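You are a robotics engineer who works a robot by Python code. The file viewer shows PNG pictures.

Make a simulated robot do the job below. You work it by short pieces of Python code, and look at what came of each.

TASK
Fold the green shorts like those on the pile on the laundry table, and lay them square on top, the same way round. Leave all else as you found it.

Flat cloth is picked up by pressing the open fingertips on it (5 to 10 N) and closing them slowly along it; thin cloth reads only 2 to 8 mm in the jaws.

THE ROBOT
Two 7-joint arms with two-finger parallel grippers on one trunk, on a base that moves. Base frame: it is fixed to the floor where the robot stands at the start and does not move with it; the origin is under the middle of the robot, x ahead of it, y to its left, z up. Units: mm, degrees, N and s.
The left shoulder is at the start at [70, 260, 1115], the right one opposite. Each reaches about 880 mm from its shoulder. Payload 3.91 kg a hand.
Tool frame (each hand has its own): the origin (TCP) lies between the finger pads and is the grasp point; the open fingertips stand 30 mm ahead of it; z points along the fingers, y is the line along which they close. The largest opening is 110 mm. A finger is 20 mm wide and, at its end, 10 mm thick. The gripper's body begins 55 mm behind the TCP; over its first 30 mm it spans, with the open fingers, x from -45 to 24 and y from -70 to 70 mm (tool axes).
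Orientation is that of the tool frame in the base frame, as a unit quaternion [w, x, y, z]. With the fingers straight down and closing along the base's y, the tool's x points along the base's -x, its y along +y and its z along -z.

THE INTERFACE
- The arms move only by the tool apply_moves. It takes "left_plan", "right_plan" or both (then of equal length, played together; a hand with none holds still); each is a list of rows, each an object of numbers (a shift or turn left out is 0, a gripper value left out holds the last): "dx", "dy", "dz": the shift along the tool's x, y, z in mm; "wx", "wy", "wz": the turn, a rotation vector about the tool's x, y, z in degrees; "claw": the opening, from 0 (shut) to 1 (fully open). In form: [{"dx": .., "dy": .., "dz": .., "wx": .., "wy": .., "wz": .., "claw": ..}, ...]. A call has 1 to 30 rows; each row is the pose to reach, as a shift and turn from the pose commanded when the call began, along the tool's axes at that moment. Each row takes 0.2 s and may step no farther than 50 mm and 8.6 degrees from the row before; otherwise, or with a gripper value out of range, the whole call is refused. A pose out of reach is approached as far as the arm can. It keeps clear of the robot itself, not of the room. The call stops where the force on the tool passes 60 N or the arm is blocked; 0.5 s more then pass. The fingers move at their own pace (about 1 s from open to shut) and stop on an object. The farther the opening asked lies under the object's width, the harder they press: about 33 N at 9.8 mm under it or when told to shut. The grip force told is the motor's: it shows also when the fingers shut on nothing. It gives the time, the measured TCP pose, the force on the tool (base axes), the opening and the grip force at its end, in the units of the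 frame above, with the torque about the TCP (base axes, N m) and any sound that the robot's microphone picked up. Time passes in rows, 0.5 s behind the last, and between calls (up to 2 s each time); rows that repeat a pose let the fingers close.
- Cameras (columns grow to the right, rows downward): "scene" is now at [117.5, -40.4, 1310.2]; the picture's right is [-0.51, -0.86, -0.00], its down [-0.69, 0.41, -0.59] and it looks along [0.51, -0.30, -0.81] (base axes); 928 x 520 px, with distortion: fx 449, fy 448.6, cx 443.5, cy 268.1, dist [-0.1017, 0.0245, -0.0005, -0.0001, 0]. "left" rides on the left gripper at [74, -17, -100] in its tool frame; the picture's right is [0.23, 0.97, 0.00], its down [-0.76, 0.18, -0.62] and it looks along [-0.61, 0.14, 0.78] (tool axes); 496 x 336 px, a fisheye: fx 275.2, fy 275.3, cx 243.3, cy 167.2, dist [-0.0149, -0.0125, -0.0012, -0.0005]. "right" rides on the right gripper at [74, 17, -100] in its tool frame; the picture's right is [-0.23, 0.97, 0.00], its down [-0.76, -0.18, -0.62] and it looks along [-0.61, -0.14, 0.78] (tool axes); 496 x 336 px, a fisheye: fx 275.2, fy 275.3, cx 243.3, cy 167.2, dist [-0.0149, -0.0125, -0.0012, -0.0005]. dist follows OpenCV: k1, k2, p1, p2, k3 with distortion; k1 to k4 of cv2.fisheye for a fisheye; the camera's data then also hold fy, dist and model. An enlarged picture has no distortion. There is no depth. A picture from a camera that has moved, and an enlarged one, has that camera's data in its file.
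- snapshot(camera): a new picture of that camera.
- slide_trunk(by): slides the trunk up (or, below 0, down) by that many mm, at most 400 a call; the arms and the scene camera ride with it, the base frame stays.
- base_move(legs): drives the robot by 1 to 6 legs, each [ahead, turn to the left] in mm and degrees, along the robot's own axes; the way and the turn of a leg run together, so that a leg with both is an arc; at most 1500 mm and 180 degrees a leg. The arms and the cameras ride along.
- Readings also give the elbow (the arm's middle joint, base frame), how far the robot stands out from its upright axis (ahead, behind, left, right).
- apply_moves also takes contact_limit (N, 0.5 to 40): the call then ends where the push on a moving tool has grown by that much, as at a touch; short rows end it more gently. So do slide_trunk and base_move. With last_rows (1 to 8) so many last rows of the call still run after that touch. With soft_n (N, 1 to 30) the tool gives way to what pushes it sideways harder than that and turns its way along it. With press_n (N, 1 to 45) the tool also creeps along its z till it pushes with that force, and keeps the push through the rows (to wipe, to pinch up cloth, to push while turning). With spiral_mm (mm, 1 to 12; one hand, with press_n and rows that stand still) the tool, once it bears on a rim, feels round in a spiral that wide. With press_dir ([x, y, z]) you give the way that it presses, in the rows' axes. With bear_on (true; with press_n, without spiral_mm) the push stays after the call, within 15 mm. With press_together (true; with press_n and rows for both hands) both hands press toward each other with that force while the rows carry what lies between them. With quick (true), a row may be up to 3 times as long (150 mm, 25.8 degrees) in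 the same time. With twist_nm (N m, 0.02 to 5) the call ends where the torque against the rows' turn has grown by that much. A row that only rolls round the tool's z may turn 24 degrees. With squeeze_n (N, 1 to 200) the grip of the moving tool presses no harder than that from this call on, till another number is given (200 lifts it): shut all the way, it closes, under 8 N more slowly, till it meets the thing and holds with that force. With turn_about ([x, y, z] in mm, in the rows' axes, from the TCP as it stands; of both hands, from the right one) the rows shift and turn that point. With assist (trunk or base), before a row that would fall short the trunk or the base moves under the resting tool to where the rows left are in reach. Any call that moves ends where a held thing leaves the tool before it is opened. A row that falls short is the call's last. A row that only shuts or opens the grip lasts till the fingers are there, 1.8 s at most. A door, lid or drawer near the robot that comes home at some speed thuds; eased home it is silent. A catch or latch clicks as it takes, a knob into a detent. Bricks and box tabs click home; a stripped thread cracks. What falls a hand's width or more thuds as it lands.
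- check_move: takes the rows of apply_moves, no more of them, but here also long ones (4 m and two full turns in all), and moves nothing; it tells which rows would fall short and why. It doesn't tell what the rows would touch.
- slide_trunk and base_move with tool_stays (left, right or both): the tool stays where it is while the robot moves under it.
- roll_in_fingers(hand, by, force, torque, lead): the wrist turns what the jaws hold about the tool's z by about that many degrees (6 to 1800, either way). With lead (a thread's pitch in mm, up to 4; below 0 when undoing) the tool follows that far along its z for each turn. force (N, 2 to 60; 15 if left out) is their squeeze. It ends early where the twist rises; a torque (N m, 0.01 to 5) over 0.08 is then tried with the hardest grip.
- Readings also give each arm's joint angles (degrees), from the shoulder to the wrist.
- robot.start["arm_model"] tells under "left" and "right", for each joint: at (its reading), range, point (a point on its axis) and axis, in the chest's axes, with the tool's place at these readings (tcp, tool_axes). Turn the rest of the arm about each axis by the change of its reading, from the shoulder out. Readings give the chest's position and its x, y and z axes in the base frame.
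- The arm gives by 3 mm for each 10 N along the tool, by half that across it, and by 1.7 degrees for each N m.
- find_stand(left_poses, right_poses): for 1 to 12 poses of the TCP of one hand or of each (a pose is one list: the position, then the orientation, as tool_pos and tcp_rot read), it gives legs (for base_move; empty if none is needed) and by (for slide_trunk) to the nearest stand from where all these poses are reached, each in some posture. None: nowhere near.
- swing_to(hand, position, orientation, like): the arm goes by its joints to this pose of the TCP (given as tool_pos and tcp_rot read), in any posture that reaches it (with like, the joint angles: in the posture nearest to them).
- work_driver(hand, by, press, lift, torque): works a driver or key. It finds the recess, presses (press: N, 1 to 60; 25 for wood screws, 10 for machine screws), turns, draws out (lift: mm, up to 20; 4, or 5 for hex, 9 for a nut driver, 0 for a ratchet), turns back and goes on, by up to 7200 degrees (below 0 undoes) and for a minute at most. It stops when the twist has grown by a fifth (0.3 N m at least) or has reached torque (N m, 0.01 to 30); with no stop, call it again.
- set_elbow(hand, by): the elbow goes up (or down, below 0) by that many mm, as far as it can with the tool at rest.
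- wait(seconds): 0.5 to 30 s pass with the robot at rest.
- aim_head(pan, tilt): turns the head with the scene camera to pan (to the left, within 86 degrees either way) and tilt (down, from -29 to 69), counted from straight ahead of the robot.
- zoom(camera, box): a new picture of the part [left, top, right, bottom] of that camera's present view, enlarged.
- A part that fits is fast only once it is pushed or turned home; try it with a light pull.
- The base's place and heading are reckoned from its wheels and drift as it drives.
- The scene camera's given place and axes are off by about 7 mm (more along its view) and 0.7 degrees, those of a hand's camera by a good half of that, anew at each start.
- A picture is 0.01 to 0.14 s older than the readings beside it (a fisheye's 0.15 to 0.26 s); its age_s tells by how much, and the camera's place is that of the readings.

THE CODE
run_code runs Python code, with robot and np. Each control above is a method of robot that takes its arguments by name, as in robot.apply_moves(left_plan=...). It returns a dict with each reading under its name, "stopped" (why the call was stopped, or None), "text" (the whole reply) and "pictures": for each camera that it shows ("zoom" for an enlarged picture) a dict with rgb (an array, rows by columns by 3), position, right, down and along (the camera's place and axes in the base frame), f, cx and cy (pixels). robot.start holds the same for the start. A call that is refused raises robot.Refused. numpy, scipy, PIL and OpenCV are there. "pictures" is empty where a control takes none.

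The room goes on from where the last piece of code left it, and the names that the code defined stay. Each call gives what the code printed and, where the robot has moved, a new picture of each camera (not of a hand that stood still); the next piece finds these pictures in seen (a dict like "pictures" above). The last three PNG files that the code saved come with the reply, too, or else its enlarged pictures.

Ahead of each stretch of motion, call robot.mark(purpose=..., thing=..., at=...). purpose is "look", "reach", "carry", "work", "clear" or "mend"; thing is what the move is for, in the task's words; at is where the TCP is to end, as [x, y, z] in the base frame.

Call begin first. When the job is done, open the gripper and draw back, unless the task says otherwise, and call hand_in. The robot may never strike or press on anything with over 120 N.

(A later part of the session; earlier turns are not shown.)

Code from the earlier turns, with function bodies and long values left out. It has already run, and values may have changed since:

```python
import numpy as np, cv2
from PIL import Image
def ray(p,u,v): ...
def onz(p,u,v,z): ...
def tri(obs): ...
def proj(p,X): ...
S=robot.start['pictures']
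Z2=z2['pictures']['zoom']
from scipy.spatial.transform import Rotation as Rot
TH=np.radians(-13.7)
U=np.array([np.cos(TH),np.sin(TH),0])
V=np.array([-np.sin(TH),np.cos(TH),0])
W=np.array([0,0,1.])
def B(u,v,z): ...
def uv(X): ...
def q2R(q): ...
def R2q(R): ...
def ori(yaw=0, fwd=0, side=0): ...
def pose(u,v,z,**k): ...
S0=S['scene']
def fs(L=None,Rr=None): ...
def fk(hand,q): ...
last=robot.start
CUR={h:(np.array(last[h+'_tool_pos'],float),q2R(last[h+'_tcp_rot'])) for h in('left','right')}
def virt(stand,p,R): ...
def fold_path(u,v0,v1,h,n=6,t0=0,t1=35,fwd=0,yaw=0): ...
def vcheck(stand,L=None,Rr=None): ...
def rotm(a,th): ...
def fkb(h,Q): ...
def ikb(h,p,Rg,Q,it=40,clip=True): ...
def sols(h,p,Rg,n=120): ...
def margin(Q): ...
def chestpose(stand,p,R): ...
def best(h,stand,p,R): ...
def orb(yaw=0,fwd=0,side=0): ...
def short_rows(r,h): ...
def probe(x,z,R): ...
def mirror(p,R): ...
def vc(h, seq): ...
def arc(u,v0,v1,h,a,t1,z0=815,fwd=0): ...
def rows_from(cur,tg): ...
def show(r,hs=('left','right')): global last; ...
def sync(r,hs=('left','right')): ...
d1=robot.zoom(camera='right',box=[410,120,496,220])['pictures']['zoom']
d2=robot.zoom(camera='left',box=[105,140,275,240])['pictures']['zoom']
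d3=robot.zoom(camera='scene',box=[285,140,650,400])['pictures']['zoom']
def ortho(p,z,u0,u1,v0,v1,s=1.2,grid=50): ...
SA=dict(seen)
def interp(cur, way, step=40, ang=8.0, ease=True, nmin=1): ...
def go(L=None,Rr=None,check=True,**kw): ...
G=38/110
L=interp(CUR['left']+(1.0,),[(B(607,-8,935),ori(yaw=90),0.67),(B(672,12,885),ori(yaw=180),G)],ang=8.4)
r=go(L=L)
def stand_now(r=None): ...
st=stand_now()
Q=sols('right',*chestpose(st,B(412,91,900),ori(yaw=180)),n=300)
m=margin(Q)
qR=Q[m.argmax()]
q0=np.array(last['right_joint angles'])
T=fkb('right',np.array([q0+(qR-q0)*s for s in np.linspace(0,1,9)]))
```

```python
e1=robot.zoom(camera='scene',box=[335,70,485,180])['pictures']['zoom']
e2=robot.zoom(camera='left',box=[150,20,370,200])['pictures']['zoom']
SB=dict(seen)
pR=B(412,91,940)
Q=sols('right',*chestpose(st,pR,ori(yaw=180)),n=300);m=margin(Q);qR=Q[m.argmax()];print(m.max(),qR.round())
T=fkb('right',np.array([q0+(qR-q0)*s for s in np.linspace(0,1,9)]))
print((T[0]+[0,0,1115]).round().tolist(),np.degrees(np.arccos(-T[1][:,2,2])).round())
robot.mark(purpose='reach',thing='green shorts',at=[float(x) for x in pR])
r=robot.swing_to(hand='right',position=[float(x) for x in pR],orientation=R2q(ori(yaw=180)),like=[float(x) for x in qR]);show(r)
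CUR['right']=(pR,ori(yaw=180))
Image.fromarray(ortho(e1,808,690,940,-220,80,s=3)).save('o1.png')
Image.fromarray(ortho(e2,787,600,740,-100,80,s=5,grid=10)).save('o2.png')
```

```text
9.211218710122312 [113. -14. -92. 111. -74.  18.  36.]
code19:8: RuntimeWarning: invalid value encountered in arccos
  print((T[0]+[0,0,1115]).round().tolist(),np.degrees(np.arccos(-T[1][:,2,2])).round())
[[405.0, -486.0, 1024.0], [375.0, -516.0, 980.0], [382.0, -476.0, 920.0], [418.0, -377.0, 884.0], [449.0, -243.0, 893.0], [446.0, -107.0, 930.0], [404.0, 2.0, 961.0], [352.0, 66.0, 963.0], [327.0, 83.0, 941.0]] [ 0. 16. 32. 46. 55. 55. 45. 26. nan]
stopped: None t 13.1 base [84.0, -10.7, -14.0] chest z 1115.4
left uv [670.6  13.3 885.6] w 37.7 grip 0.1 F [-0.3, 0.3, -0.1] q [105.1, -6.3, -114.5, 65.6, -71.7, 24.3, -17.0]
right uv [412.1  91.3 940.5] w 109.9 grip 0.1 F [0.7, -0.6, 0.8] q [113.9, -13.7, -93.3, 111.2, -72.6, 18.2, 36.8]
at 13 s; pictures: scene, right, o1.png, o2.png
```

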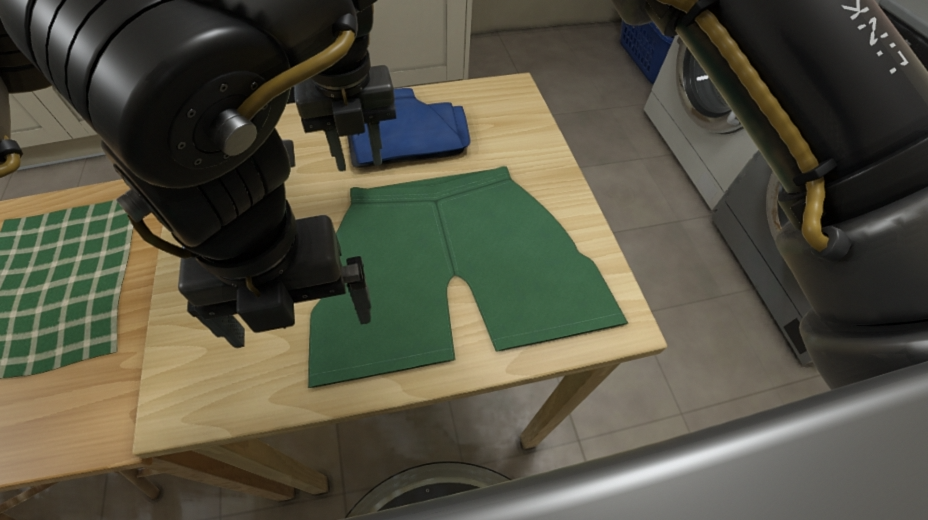

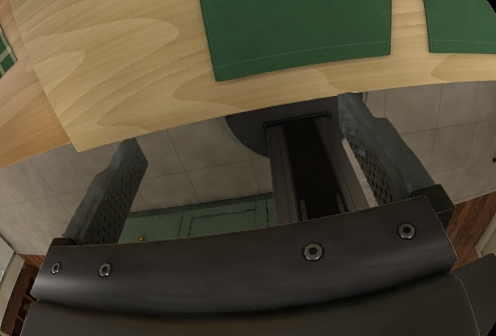

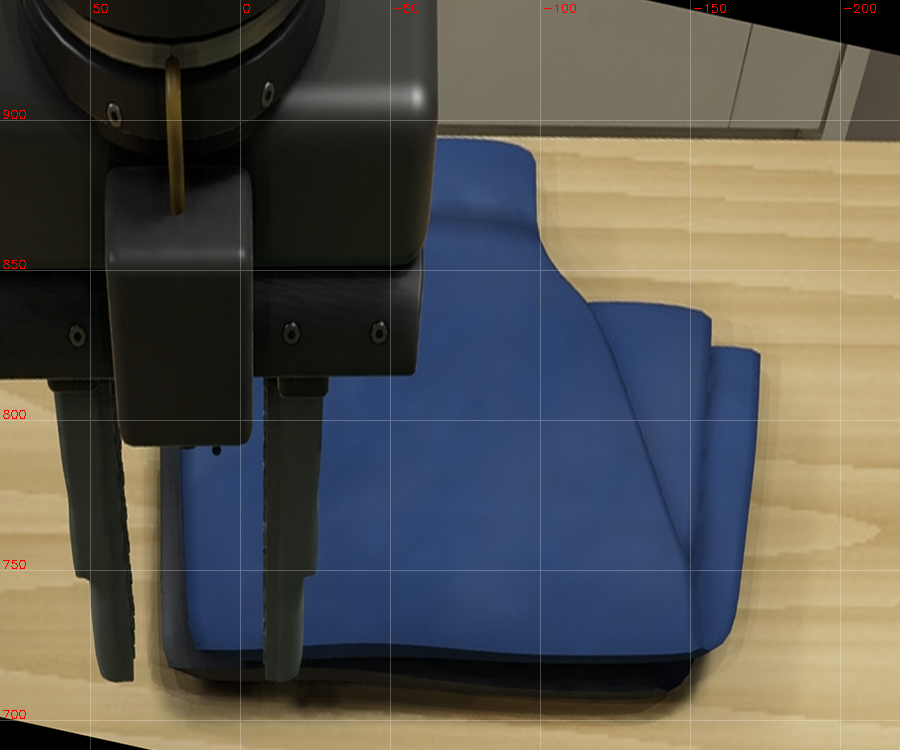

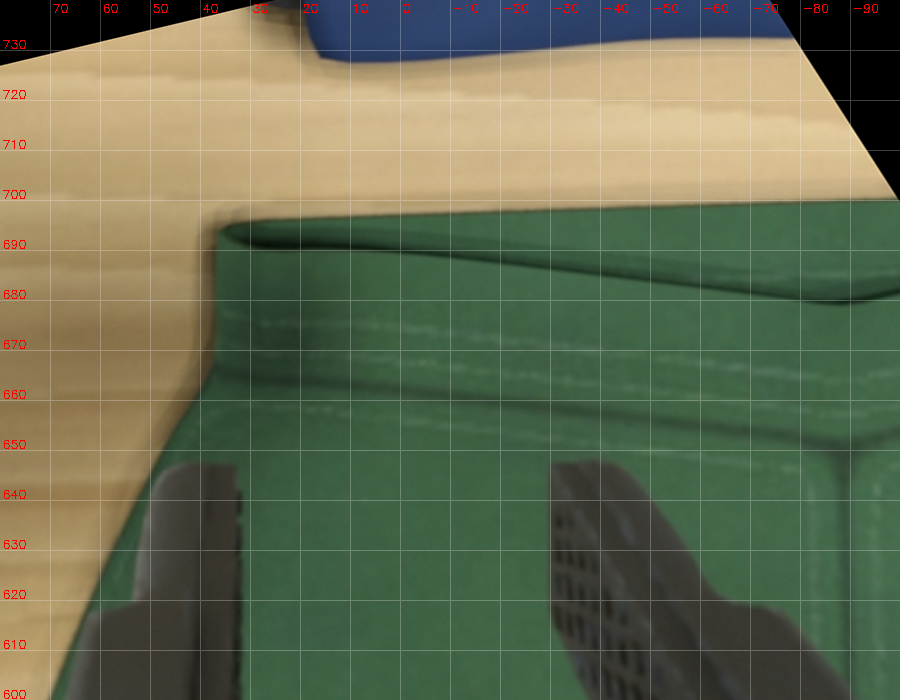

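```python
f1=robot.zoom(camera='right',box=[190,0,450,130])['pictures']['zoom']
SC=dict(seen)
Image.fromarray(ortho(SC['right'],783,340,480,-160,180,s=3,grid=10)).save('o1.png')
for n,obs in dict(hemL=[(SC['right'],216,81),(SA['scene'],308.5,387.5)],hemLin=[(SC['right'],391,54),(SA['scene'],454,360)],hemRin=[(SC['right'],429,52),(SA['scene'],496,351)],
   seam=[(SB['left'],344,132),(SA['left'],176,124.5)],seam2=[(SB['left'],344,132),(SA['scene'],436.5,201)],bandL=[(SB['left'],210,78),(SA['left'],270.5,158)]).items():
    X,e=tri(obs);print(n,uv(X).round(1),e)
```

```text
hemL [397.3 121.7 776.8] [2.7, 2.7]
hemLin [395.4 -61.5 777.7] [1.5, 1.5]
hemRin [ 395.3 -114.7  777.4] [0.9, 0.9]
seam [645.7 -89.8 776.6] [1.6, 1.6]
seam2 [647.  -91.  778.6] [0.6, 0.6]
bandL [667.1  37.1 778.9] [0.4, 0.4]
at 13 s; pictures: o1.png
```

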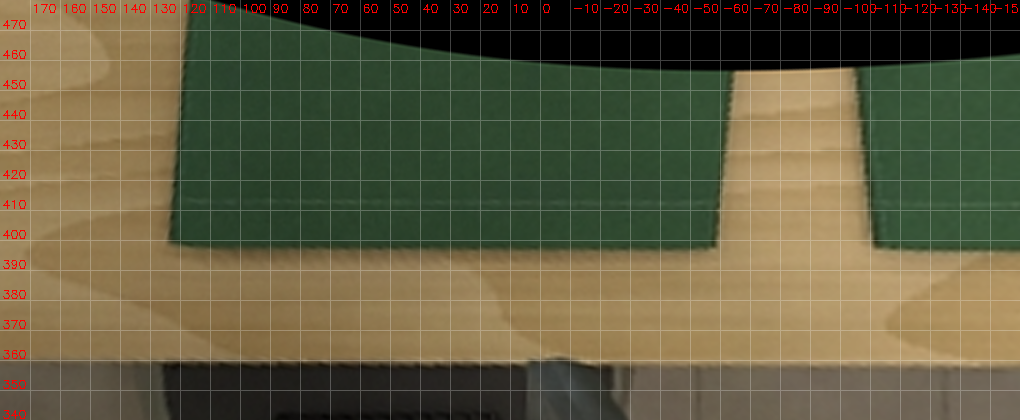

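```python
RY=ori(yaw=180)
robot.mark(purpose='reach',thing='green shorts',at=[float(x) for x in B(414,97,810)])
L=interp(CUR['left']+(G,),[(B(674,12,824),RY,G)],nmin=6)
Rr=interp(CUR['right']+(1.0,),[(B(414,97,824),RY,G)],nmin=6)
r=go(L,Rr)
if r and r['stopped'] is None:
    r=go([L[-1][:2]]*8,[Rr[-1][:2]]*8,press_n=7)
    print(r['text'][:600])
```

```text
stopped: None t 15.0 base [84.0, -10.7, -14.0] chest z 1114.9
left uv [673.7  13.8 824.8] w 37.7 grip 0.0 F [0.1, -0.6, 0.2] q [98.8, -7.2, -117.0, 63.1, -68.0, 20.2, -17.5]
right uv [411.8  96.3 823.6] w 37.8 grip 0.1 F [1.1, 0.0, -0.1] q [103.7, -18.9, -108.4, 107.6, -64.3, 5.9, 35.4]
stopped: None t 16.7 base [84.0, -10.7, -14.0] chest z 1115.0
left uv [674.7  11.4 811.4] w 37.7 grip 0.0 F [-0.3, 0.2, 6.6] q [97.4, -7.4, -117.6, 62.1, -67.2, 19.5, -17.8]
right uv [414.7  97.9 811.9] w 38.1 grip 0.4 F [0.6, -1.0, 6.6] q [102.3, -19.4, -109.8, 106.6, -64.0, 4.8, 34.8]
time: 16.7
left_tool_pos: [658.2, -148.7, 811.4]
left_tcp_rot: [0.002, 0.993, -0.118, 0.002]
left_contact_force: [-0.3, 0.2, 6.6]
left_mean force: [0.14, 0.03, 1.79]
left_ft_torque: [-0.05, -0.01, 0.01]
left_width: 37.7
left_gripper_force: 0.0
left_joint angles: [97.4, -7.4, -117.6, 62.1, -67.2, 19.5, -17.8]
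left_elbow: [558.2, 60.6, 1148.7]
right_tool_pos: [426.1, -3.1, 811.9]
right_tcp_rot: [0.002, 0.993, -0.12, -0.002]
right_contact_force: [0.6, -1.0, 6.6]
right_mean force: [0.26, -0.24, 1.21]
right_ft_torque: [-0.18, 0.04, 0.01]
right_width: 38.1
right_gripper_force: 0.4
right_joint angles
at 17 s; pictures: scene, right, left
```

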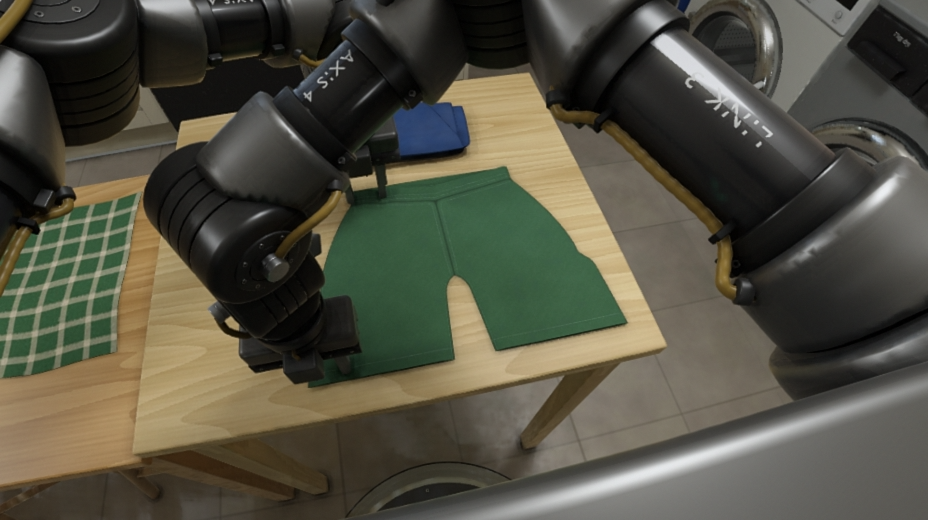

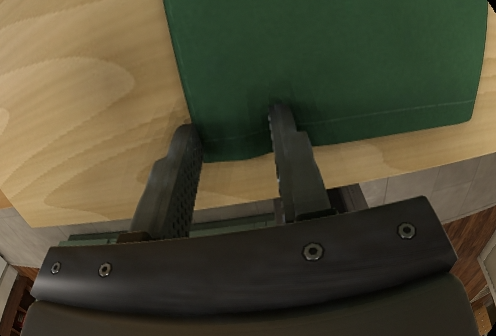

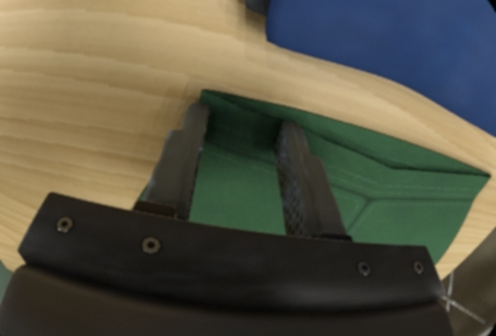

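```python
g1=robot.zoom(camera='right',box=[160,70,320,200])['pictures']['zoom']
g2=robot.zoom(camera='left',box=[165,60,325,190])['pictures']['zoom']
```

```text
at 17 s; pictures: 249_zoom.png, 250_zoom.png
```

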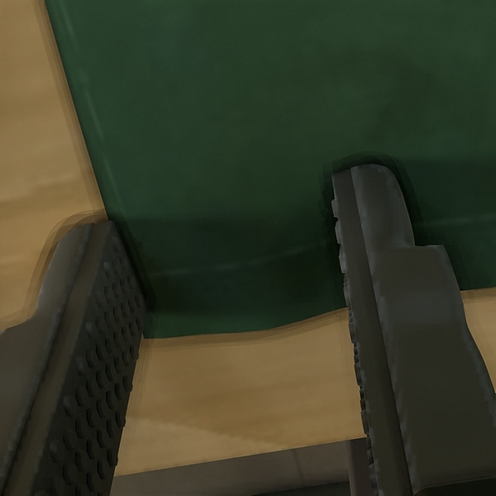

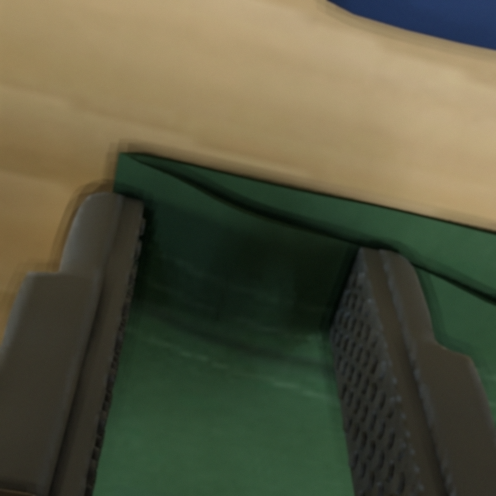

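```python
robot.mark(purpose='work',thing='green shorts',at=[float(x) for x in B(414,80,811.5)])
ws=[34,30,26,22,18,14,10,6,0,0,0,0]
def pinch(h,w0,ws,dirv,frac=1.0):
    p,R=CUR[h];return [(p+dirv*frac*(w0-max(w,4))/2,R,w/110) for w in ws]
r=go(pinch('left',38,ws,-V),pinch('right',38,ws,-V),press_n=7)
g1=robot.zoom(camera='right',box=[160,50,340,200])['pictures']['zoom']
g2=robot.zoom(camera='left',box=[155,50,335,200])['pictures']['zoom']
```

```text
stopped: None t 19.3 base [84.0, -10.7, -14.0] chest z 1114.8
left uv [673.2  -2.9 812.4] w 4.4 grip 32.7 F [-0.3, 1.7, 7.6] q [97.1, -10.4, -118.2, 58.4, -67.8, 21.1, -18.2]
right uv [411.7  81.3 812.3] w 6.6 grip 5.0 F [0.5, 1.6, 7.2] q [102.3, -17.3, -109.9, 110.1, -64.1, 3.1, 35.8]
at 19 s; pictures: scene, right, left, 253_zoom.png, 254_zoom.png
```

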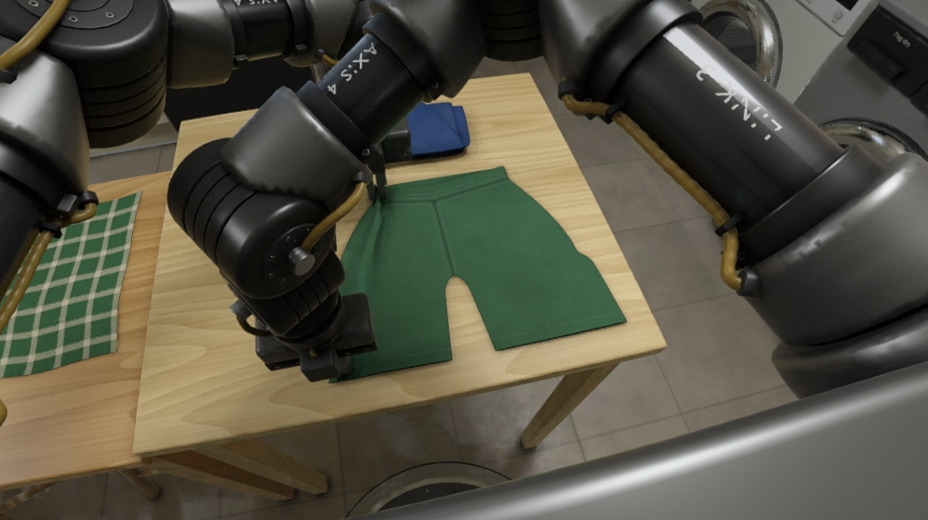

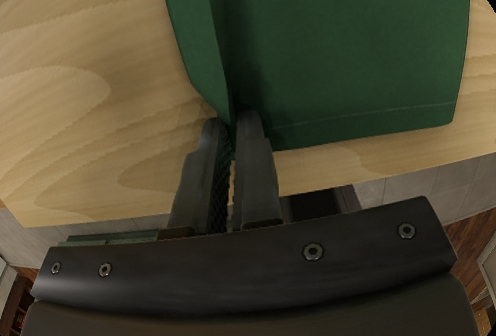

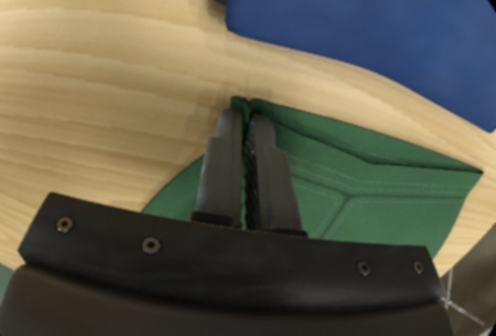

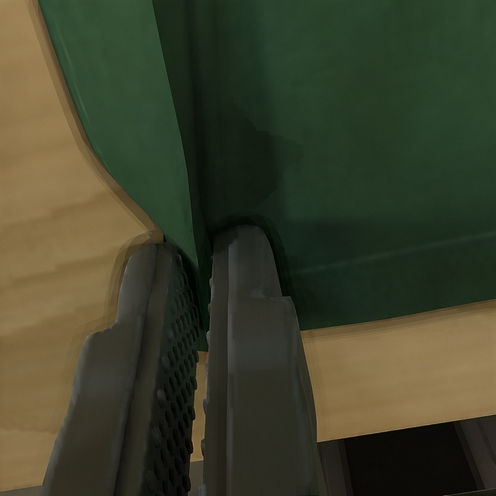

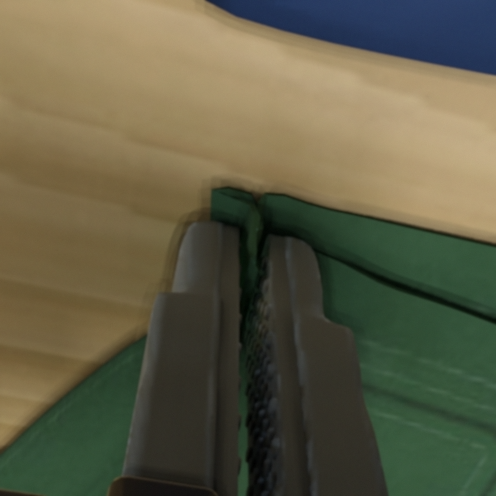

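```python
def tip(u,v,z,R): return B(u,v,z)-30*R[:,2],R
VC=-88.5
def farc(u,r0,r1,a,t1,zend=8,k=0.88):
    f=a/180;r_=r0+(r1-r0)*f
    R=ori(yaw=180,side=t1*f)
    return tip(u,VC+r_*np.cos(np.radians(a)),781.5+zend*f+k*r_*np.sin(np.radians(a)),R)
WA=(673,85.5,78);HE=(412,170,162)
def vc2(h,seq):
    # dry run from the real arm, poses as seen from other stands
    s0=stand_now();Rz=Rot.from_rotvec([0,0,TH+np.radians(s0[2])]).as_matrix()
    tg=[]
    for s in seq:
        p,R=virt(*s[:3]);tg.append((Rz@p+B(s0[0],s0[1],0),Rz@R))
    r=robot.check_move(**{h+'_plan':rows_from(CUR[h],tg)});bad,s=short_rows(r,h)
    return [b-1 for b in bad],(s or '')[:130]
A=stand_now()[:3]+(0,)
for Bs,t1 in [((165,-8,-26,0),28),((165,-5,-20,0),22),((170,-3,-15,0),15)]:
    for h,a,yw,v2 in [('left',WA,-90,-115),('right',HE,90,-245)]:
        seq=[(A,)+farc(*a,x,t1) for x in (20,45,70)]+[(Bs,)+farc(*a,x,t1) for x in (70,100,140,180)]
        seq+=[(Bs,)+tip(513,v2,850,ori(yaw=yw)),(Bs,)+tip(513,v2,785,ori(yaw=yw)),(Bs,)+tip(540,v2+20,980,ori(yaw=yw)),(Bs,)+tip(720,v2+80,1010,ori(yaw=yw,fwd=20)),(Bs,)+tip(890,v2+110,990,ori(yaw=yw,fwd=35)),(Bs,)+tip(800,v2+110,900,ori(yaw=yw,fwd=40)),(Bs,)+tip(730,v2+110,825,ori(yaw=yw,fwd=45)),(Bs,)+tip(680,v2+110,860,ori(yaw=yw,fwd=45))]
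        print(Bs,t1,h,vc2(h,seq))
```

```text
(165, -8, -26, 0) 28 left ([2, 6, 7, 8, 9, 10, 13, 14], 'row 3, 7, 8, 9, 10, 11, 14, 15 (row 3: joint 2 at its end (1 is at the shoulder); short by 36.0 mm and 4.0 degrees; the last pose ')
(165, -8, -26, 0) 28 right ([10, 11, 12, 13, 14], 'row 11, 12, 13, 14, 15 (row 11: the arm would meet the other arm; short by 168.0 mm and 19.0 degrees; another posture of the arm r')
(165, -5, -20, 0) 22 left ([2, 6, 7, 8, 9, 10, 13, 14], 'row 3, 7, 8, 9, 10, 11, 14, 15 (row 3: joint 2 at its end (1 is at the shoulder); short by 31.0 mm and 3.0 degrees; the last pose ')
(165, -5, -20, 0) 22 right ([5, 6, 10, 11, 12, 13, 14], 'row 6, 7, 11, 12, 13, 14, 15 (row 6: joint 3, 4 at its end (1 is at the shoulder); short by 62.0 mm and 3.0 degrees; another postu')
(170, -3, -15, 0) 15 left ([2, 5, 6, 7, 8, 9, 10, 11, 12, 13, 14], 'row 3, 6, 7, 8, 9, 10, 11, 12, 13, 14, 15 (row 3: joint 2 at its end (1 is at the shoulder); short by 19.0 mm and 1.0 degrees; the')
(170, -3, -15, 0) 15 right ([4, 5, 6, 7, 10, 11, 12, 13, 14], 'row 5, 6, 7, 8, 11, 12, 13, 14, 15 (row 5: joint 4 at its end (1 is at the shoulder); short by 18.0 mm and 1.0 degrees; another po')
at 19 s; pictures: scene
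```

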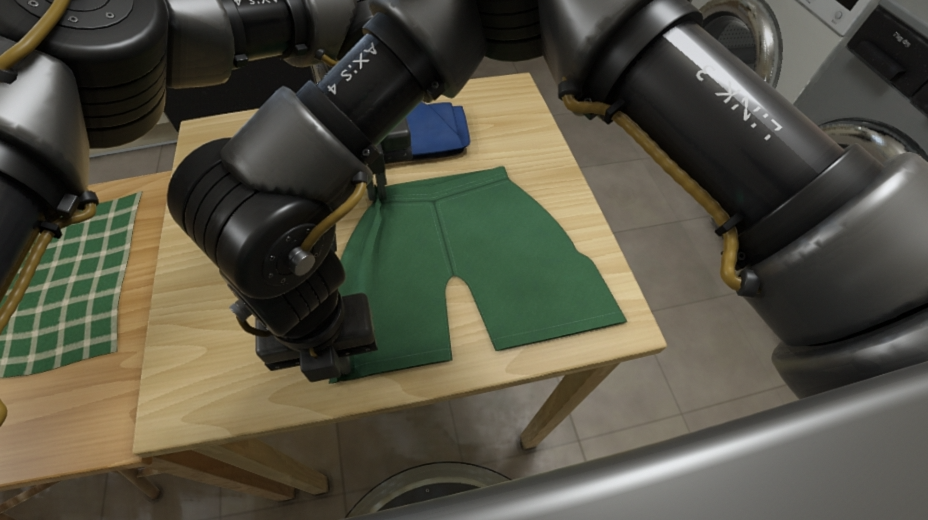

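```python
def farc(u,r0,r1,a,t1,zend=8,k=0.88,a0=70):
    f=a/180;r_=r0+(r1-r0)*f
    R=ori(yaw=180,side=t1*max(0,(a-a0)/(180-a0)))
    return tip(u,VC+r_*np.cos(np.radians(a)),781.5+zend*f+k*r_*np.sin(np.radians(a)),R)
def vc3(seqs):
    s0=stand_now();Rz=Rot.from_rotvec([0,0,TH+np.radians(s0[2])]).as_matrix();k={}
    for h,seq in seqs.items():
        tg=[]
        for s in seq:
            p,R=virt(*s[:3]);tg.append((Rz@p+B(s0[0],s0[1],0),Rz@R))
        k[h+'_plan']=rows_from(CUR[h],tg)
    r=robot.check_move(**k);out=[]
    for h in seqs:
        bad,s=short_rows(r,h)
        if bad: out.append((h,[b-1 for b in bad],s[s.find('('):][:90]))
    return out
for Bs,t1 in [((165,-8,-26,0),20),((150,-6,-26,0),25),((130,-1,-26,0),25),((130,-2,-30,0),30),((150,-8,-30,0),30),((110,4,-26,0),25)]:
    seqs={}
    for h,a in [('left',WA),('right',HE)]:
        seqs[h]=[(A,)+farc(*a,x,t1) for x in (20,45,70)]+[(Bs,)+farc(*a,x,t1) for x in (70,100,140,160,180)]
    print(Bs,t1,vc3(seqs))
```

```text
(165, -8, -26, 0) 20 []
(150, -6, -26, 0) 25 []
(130, -1, -26, 0) 25 []
(130, -2, -30, 0) 30 []
(150, -8, -30, 0) 30 []
(110, 4, -26, 0) 25 [('left', [7], '(row 8: joint 2, 3, 5 at its end (1 is at the shoulder); short by 9.0 mm and 2.0 degrees; ')]
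at 19 s; pictures: scene
```

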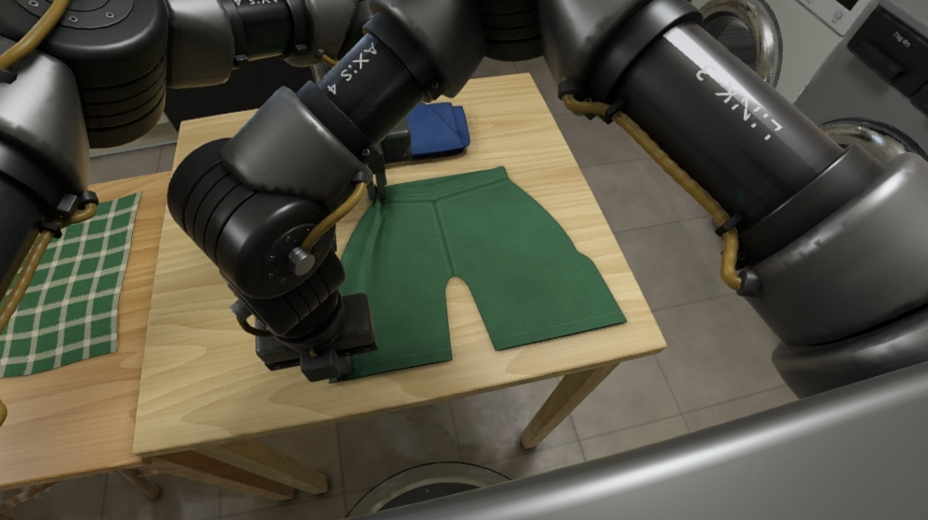

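```python
angs=[0,4,10,18,27,36,45,54,62,68,70]
L=[farc(*WA,a,25)+(0,) for a in angs];Rr=[farc(*HE,a,25)+(0,) for a in angs]
L[0]=CUR['left']+(0,);Rr[0]=CUR['right']+(0,)
robot.mark(purpose='work',thing='green shorts',at=[float(x) for x in Rr[-1][0]])
r=go(L,Rr)
```

```text
stopped: None t 22.0 base [84.0, -10.7, -14.0] chest z 1114.1
left uv [672.9 -60.5 879.9] w 4.4 grip 33.3 F [-0.8, 1.2, -0.1] q [103.0, -21.5, -120.5, 44.7, -72.6, 33.3, -21.8]
right uv [414.3 -32.2 949. ] w 4.0 grip 32.4 F [0.1, 0.3, -0.3] q [117.8, 3.9, -96.4, 132.2, -67.8, 17.5, 39.8]
at 22 s; pictures: scene, right, left
```

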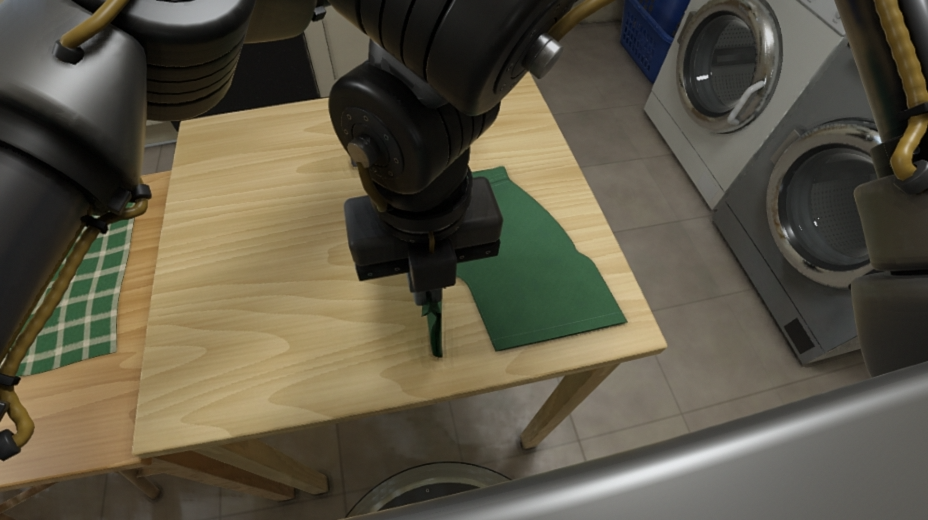

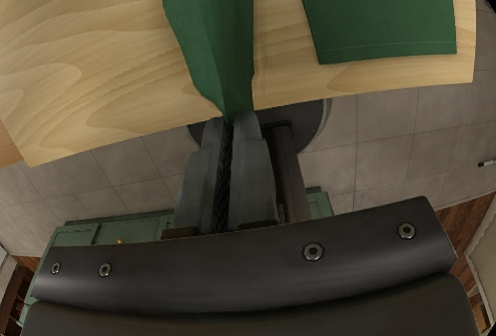

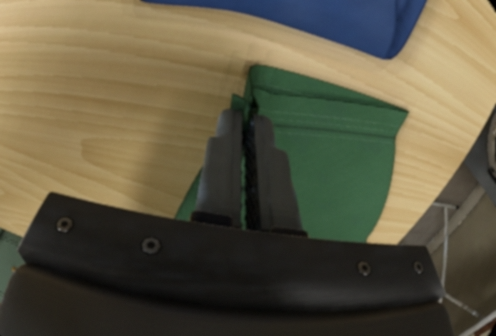

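```python
robot.mark(purpose='work',thing='green shorts',at=[float(x) for x in CUR['right'][0]])
r=robot.base_move(legs=[[66,-26]],tool_stays='both');show(r);sync(r);print(stand_now())
for h in CUR: print(h,np.degrees(Rot.from_matrix(CUR[h][1]@RY.T).as_rotvec()).round(1))
```

```text
stopped: None t 26.8 base [142.9, -37.2, -41.2] chest z 1114.1
left uv [674.7 -68.8 879.2] w 4.4 grip 32.8 F [-0.6, -0.5, -0.3] q [103.7, 26.0, -105.0, 108.8, -77.6, 8.8, 18.2]
right uv [415.4 -35.2 948.8] w 4.0 grip 33.1 F [0.1, -0.5, -0.1] q [121.0, -19.7, -90.3, 119.1, -65.5, 19.8, 26.7]
(np.float64(147.64474828130466), np.float64(-2.2974561911355305), -27.500000000000004, -0.900000000000091)
left [-0.2  0.  -1. ]
right [ 0.   0.1 -0.8]
at 27 s; pictures: scene, right, left
```

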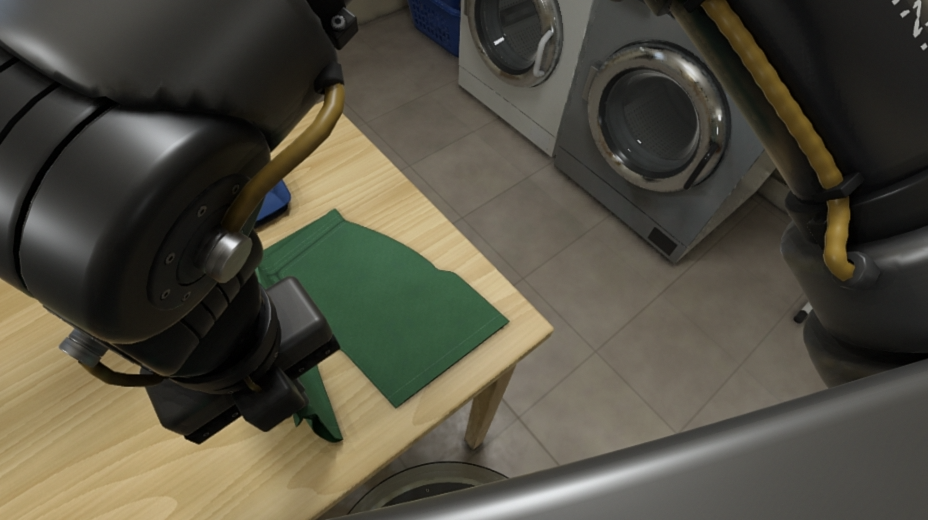

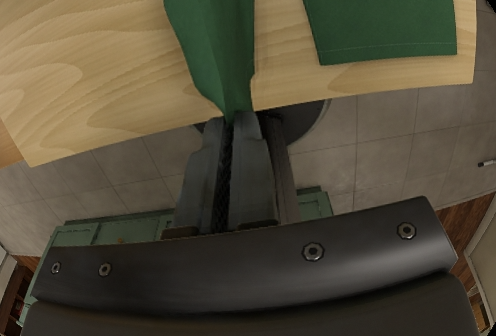

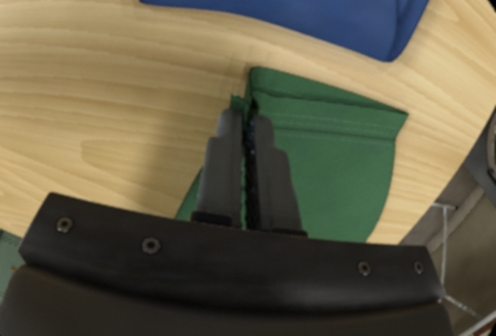

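```python
SD=dict(seen);prev=None
import glob,os
SE=SD
def green(im):
    im=im.astype(float);return (im[...,1]>im[...,0]*1.15+3)&(im[...,1]>im[...,2]*1.05)
Image.fromarray(ortho(SE['right'],783,340,480,-340,40,s=3,grid=10)).save('o1.png')
Image.fromarray(ortho(SE['left'],783,560,780,-300,40,s=3,grid=10)).save('o2.png')
Image.fromarray(ortho(SE['scene'],783,340,780,-340,40,s=2,grid=50)).save('o3.png')
for n,(a,b) in dict(hemRin=(320,65),hemR=(457,54),tabR=(473,83),tabL=(30,167)).items(): print(n,uv(onz(SE['right'],a,b,782)).round(1))
print('before: hemRin',uv(onz(SC['right'],429,52,782)).round(1),'tabL',uv(onz(SC['right'],78,152,780)).round(1))
print('waistR now',uv(onz(SE['left'],409.5,114,782)).round(1),'before',uv(onz(SB['left'],457.5,121,782)).round(1))
print('pile corner now',uv(onz(SE['left'],388,61.5,802)).round(1),'before',uv(onz(SB['left'],452,77,802)).round(1))
```

```text
hemRin [ 392.4 -110.9  782. ]
hemR [ 389.2 -295.2  782. ]
tabR [ 346.9 -332.7  782. ]
tabL [365.2 328.8 782. ]
before: hemRin [ 397.3 -112.4  782. ] tabL [359.3 331.3 780. ]
waistR now [ 687.2 -221.8  782. ] before [ 701.4 -216.4  782. ]
pile corner now [ 726.8 -164.4  802. ] before [ 740.5 -156.6  802. ]
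at 27 s; pictures: o1.png, o2.png, o3.png
```

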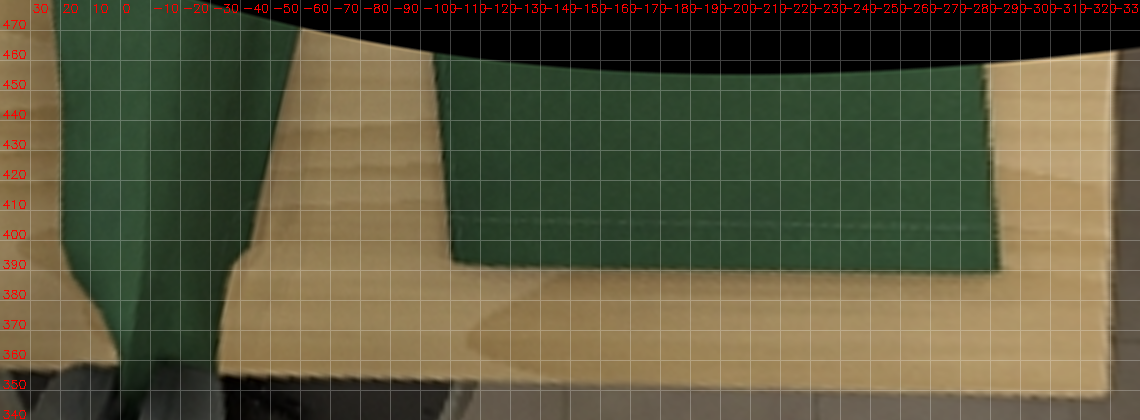

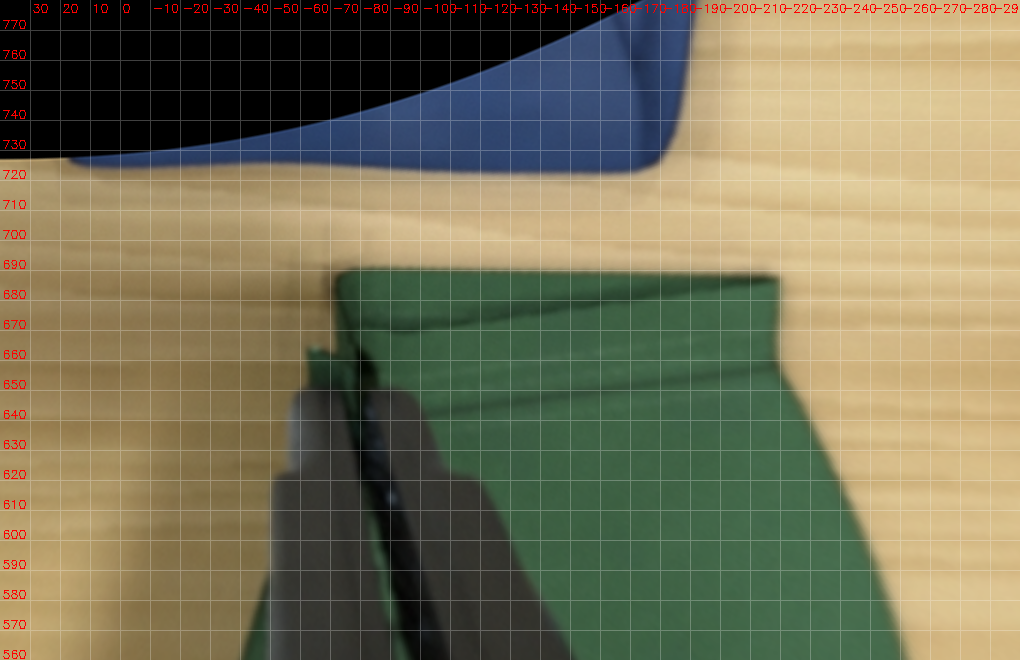

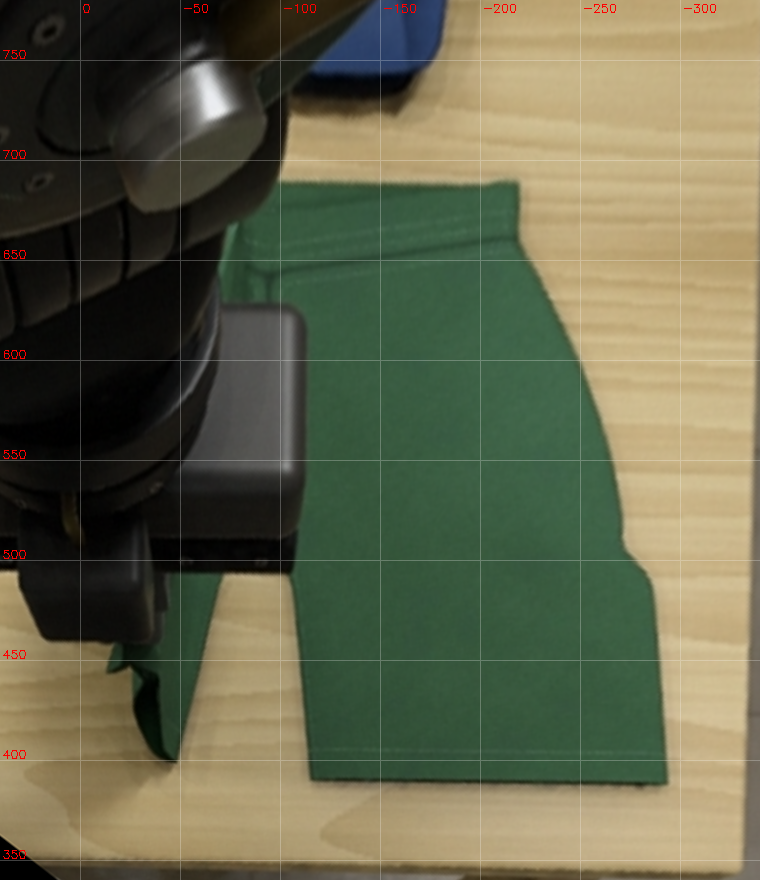

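```python
def arc2(h,uend,vc,vend,zend,angs,t1):
    p,R=CUR[h];t=uv(p+30*R[:,2]);a0=70;out=[]
    r0=(t[1]-vc)/np.cos(np.radians(a0));h0=(t[2]-783)/np.sin(np.radians(a0))
    for a in angs:
        f=(a-a0)/(180-a0);ff=min(1,f*2)
        r_=r0+((vc-vend)-r0)*ff
        out.append(tip(t[0]+(uend-t[0])*f,vc+r_*np.cos(np.radians(a)),783+(zend-783)*f**2+h0*(1-0.12*f)*np.sin(np.radians(a)),ori(yaw=180-1.0,side=t1*f))+(0,))
    return out
angs=[74,81,90,100,110,120,130,140,149,157,164,170,175,178,180]
L=arc2('left',668,-95,-177,797,angs,25);Rr=arc2('right',406,-88,-250,797,angs,25)
print([uv(x[0]+30*x[1][:,2]).round().tolist() for x in L[::2]]);print([uv(x[0]+30*x[1][:,2]).round().tolist() for x in Rr[::2]])
robot.mark(purpose='work',thing='green shorts',at=[float(x) for x in Rr[-1][0]])
r=go(L,Rr)
```

```text
[[674.0, -74.0, 850.0], [673.0, -95.0, 852.0], [672.0, -123.0, 848.0], [671.0, -148.0, 838.0], [670.0, -165.0, 823.0], [669.0, -174.0, 811.0], [668.0, -177.0, 801.0], [668.0, -177.0, 797.0]]
[[415.0, -45.0, 921.0], [414.0, -88.0, 925.0], [412.0, -143.0, 915.0], [410.0, -192.0, 891.0], [409.0, -227.0, 858.0], [407.0, -244.0, 829.0], [406.0, -249.0, 807.0], [406.0, -250.0, 797.0]]
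stopped: None t 30.4 base [142.9, -37.2, -41.2] chest z 1114.2
left uv [ 667.9 -191.5  823.9] w 4.4 grip 33.1 F [-0.8, 0.8, -0.1] q [101.4, -19.3, -139.3, 57.2, -78.1, 41.8, 2.2]
right uv [ 404.  -262.2  823.7] w 3.6 grip 33.3 F [0.7, 0.8, -0.2] q [91.2, 33.3, -104.1, 132.2, -55.8, 0.4, -19.4]
at 30 s; pictures: scene, right, left
```

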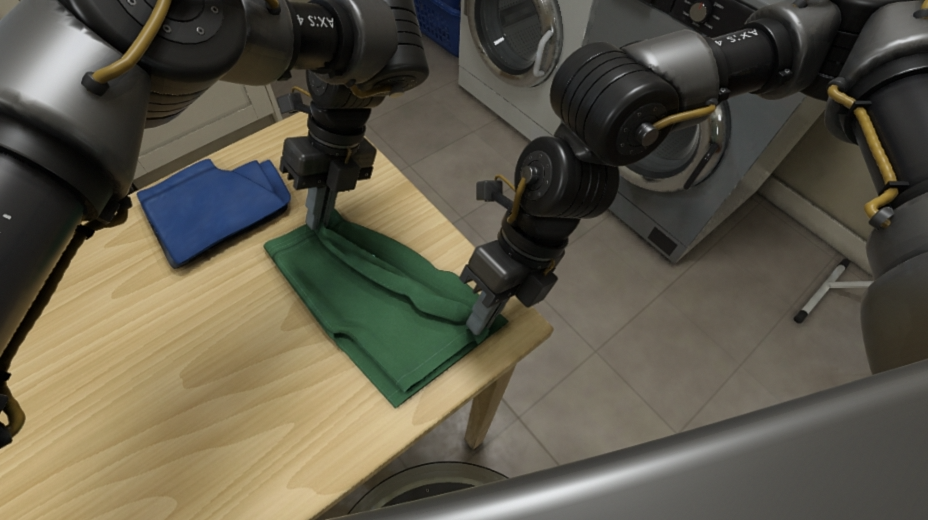

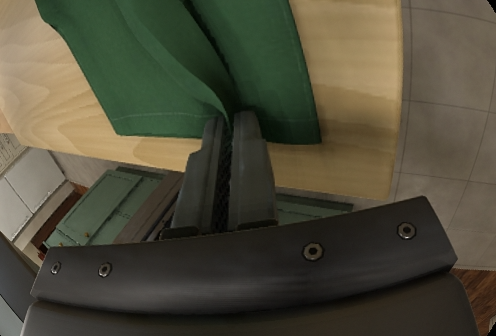

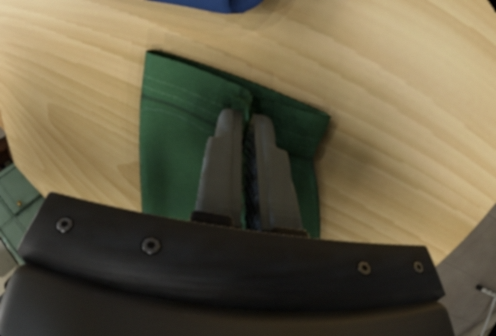

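```python
SF=dict(seen)
h1=robot.zoom(camera='scene',box=[250,190,530,420])['pictures']['zoom']
h2=robot.zoom(camera='scene',box=[120,140,320,280])['pictures']['zoom']
Image.fromarray(h1['rgb']).save('o1.png')
Image.fromarray(ortho(h1,788,360,720,-330,-50,s=2.6,grid=50)).save('o2.png')
Image.fromarray(ortho(h2,803,690,940,-220,80,s=3,grid=50)).save('o3.png')
```

```text
at 31 s; pictures: o1.png, o2.png, o3.png
```

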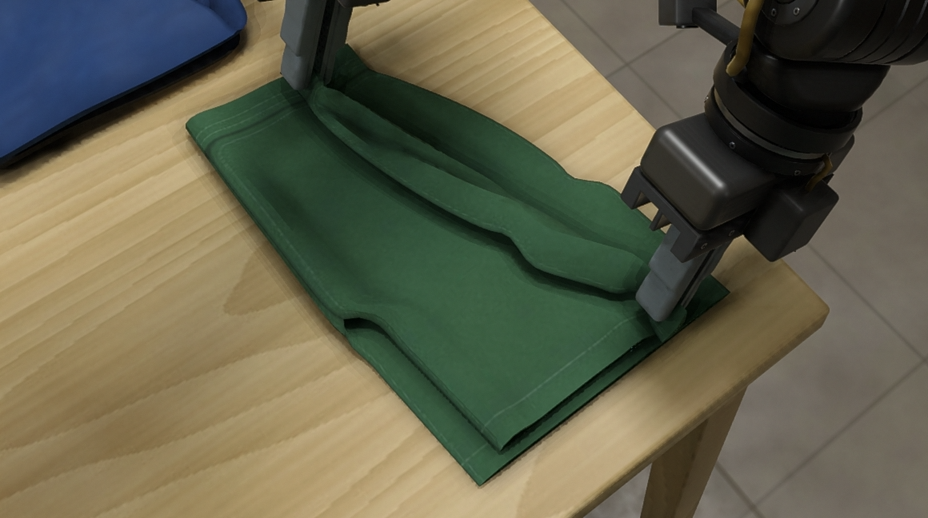

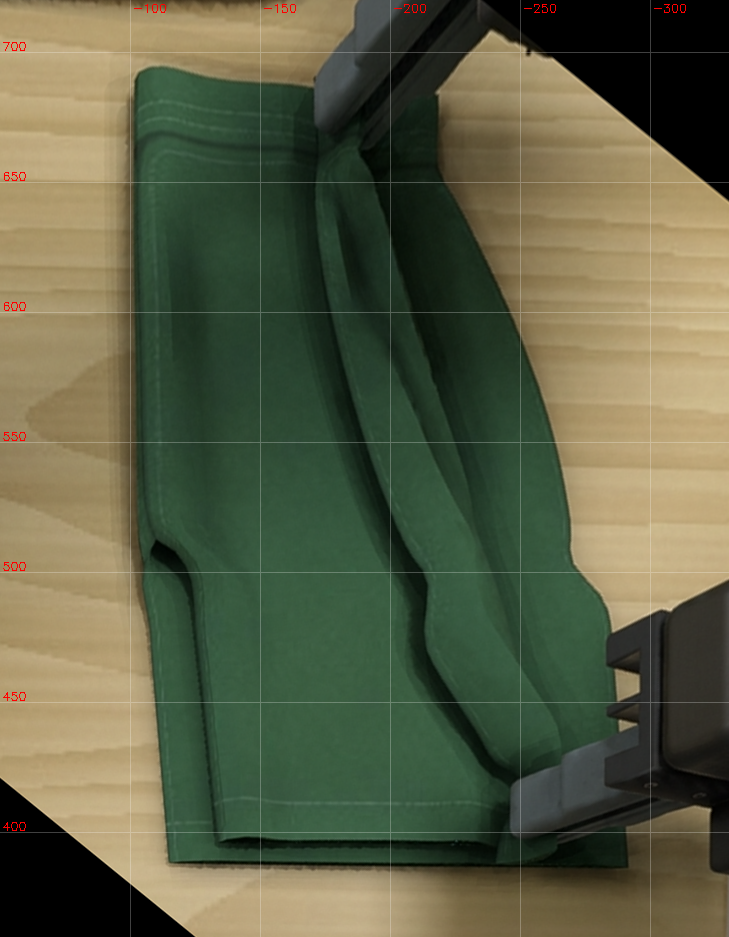

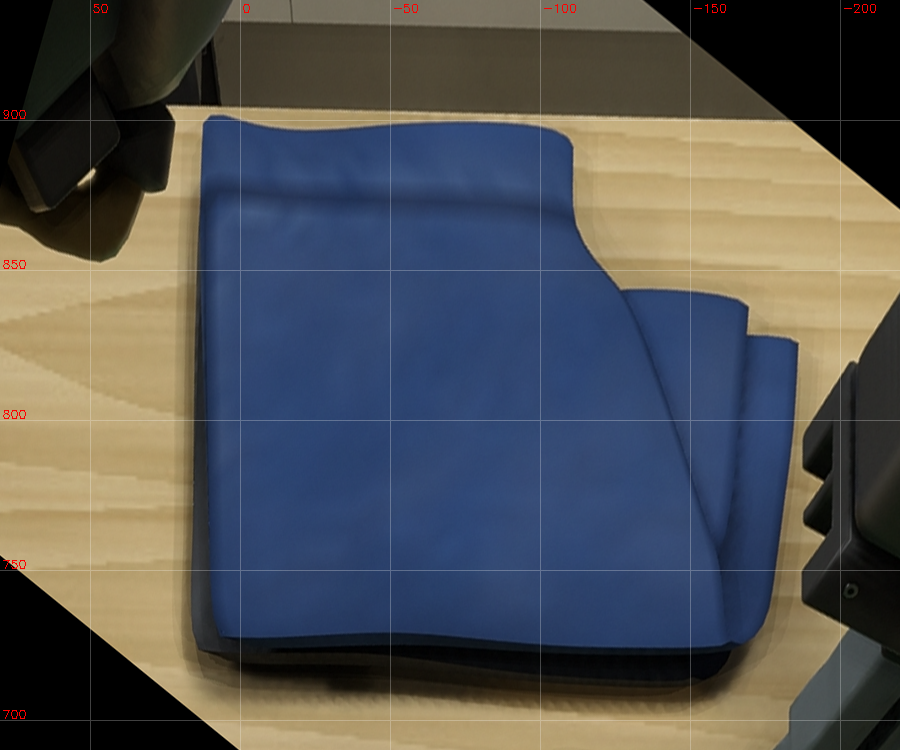

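```python
def rel(u,v0,z0,steps):
    out=[]
    for w,t,dv in steps:
        R=ori(yaw=179,side=t);yv=R[:,1]*np.sign(R[:,1]@V)  # toward the left finger
        pl=B(u,v0+2+dv,z0)   # left finger's inner tip edge
        c=pl-yv*w/2
        out.append((c-30*R[:,2],R,w/110))
    return out
st_=[(8,22,1),(14,19,2),(22,15,3),(30,12,3),(38,10,3),(44,8,3),(44,8,3)]
L=rel(668,-177,798,st_);Rr=rel(406,-250,798,st_)
robot.mark(purpose='clear',thing='green shorts',at=[float(x) for x in Rr[-1][0]])
r=go(L,Rr)
h1=robot.zoom(camera='scene',box=[250,190,530,420])['pictures']['zoom']
```

```text
stopped: None t 32.5 base [142.9, -37.2, -41.2] chest z 1114.2
left uv [ 666.9 -198.9  824.3] w 44.4 grip 0.1 F [-1.2, 0.1, 0.9] q [103.5, -3.5, -123.5, 76.9, -67.5, 23.2, 15.0]
right uv [ 405.7 -272.7  826.5] w 43.3 grip 0.0 F [-0.1, -0.4, 0.5] q [97.5, 21.3, -107.1, 134.9, -66.7, -4.4, -4.8]
at 32 s; pictures: scene, right, left, 282_zoom.png
```

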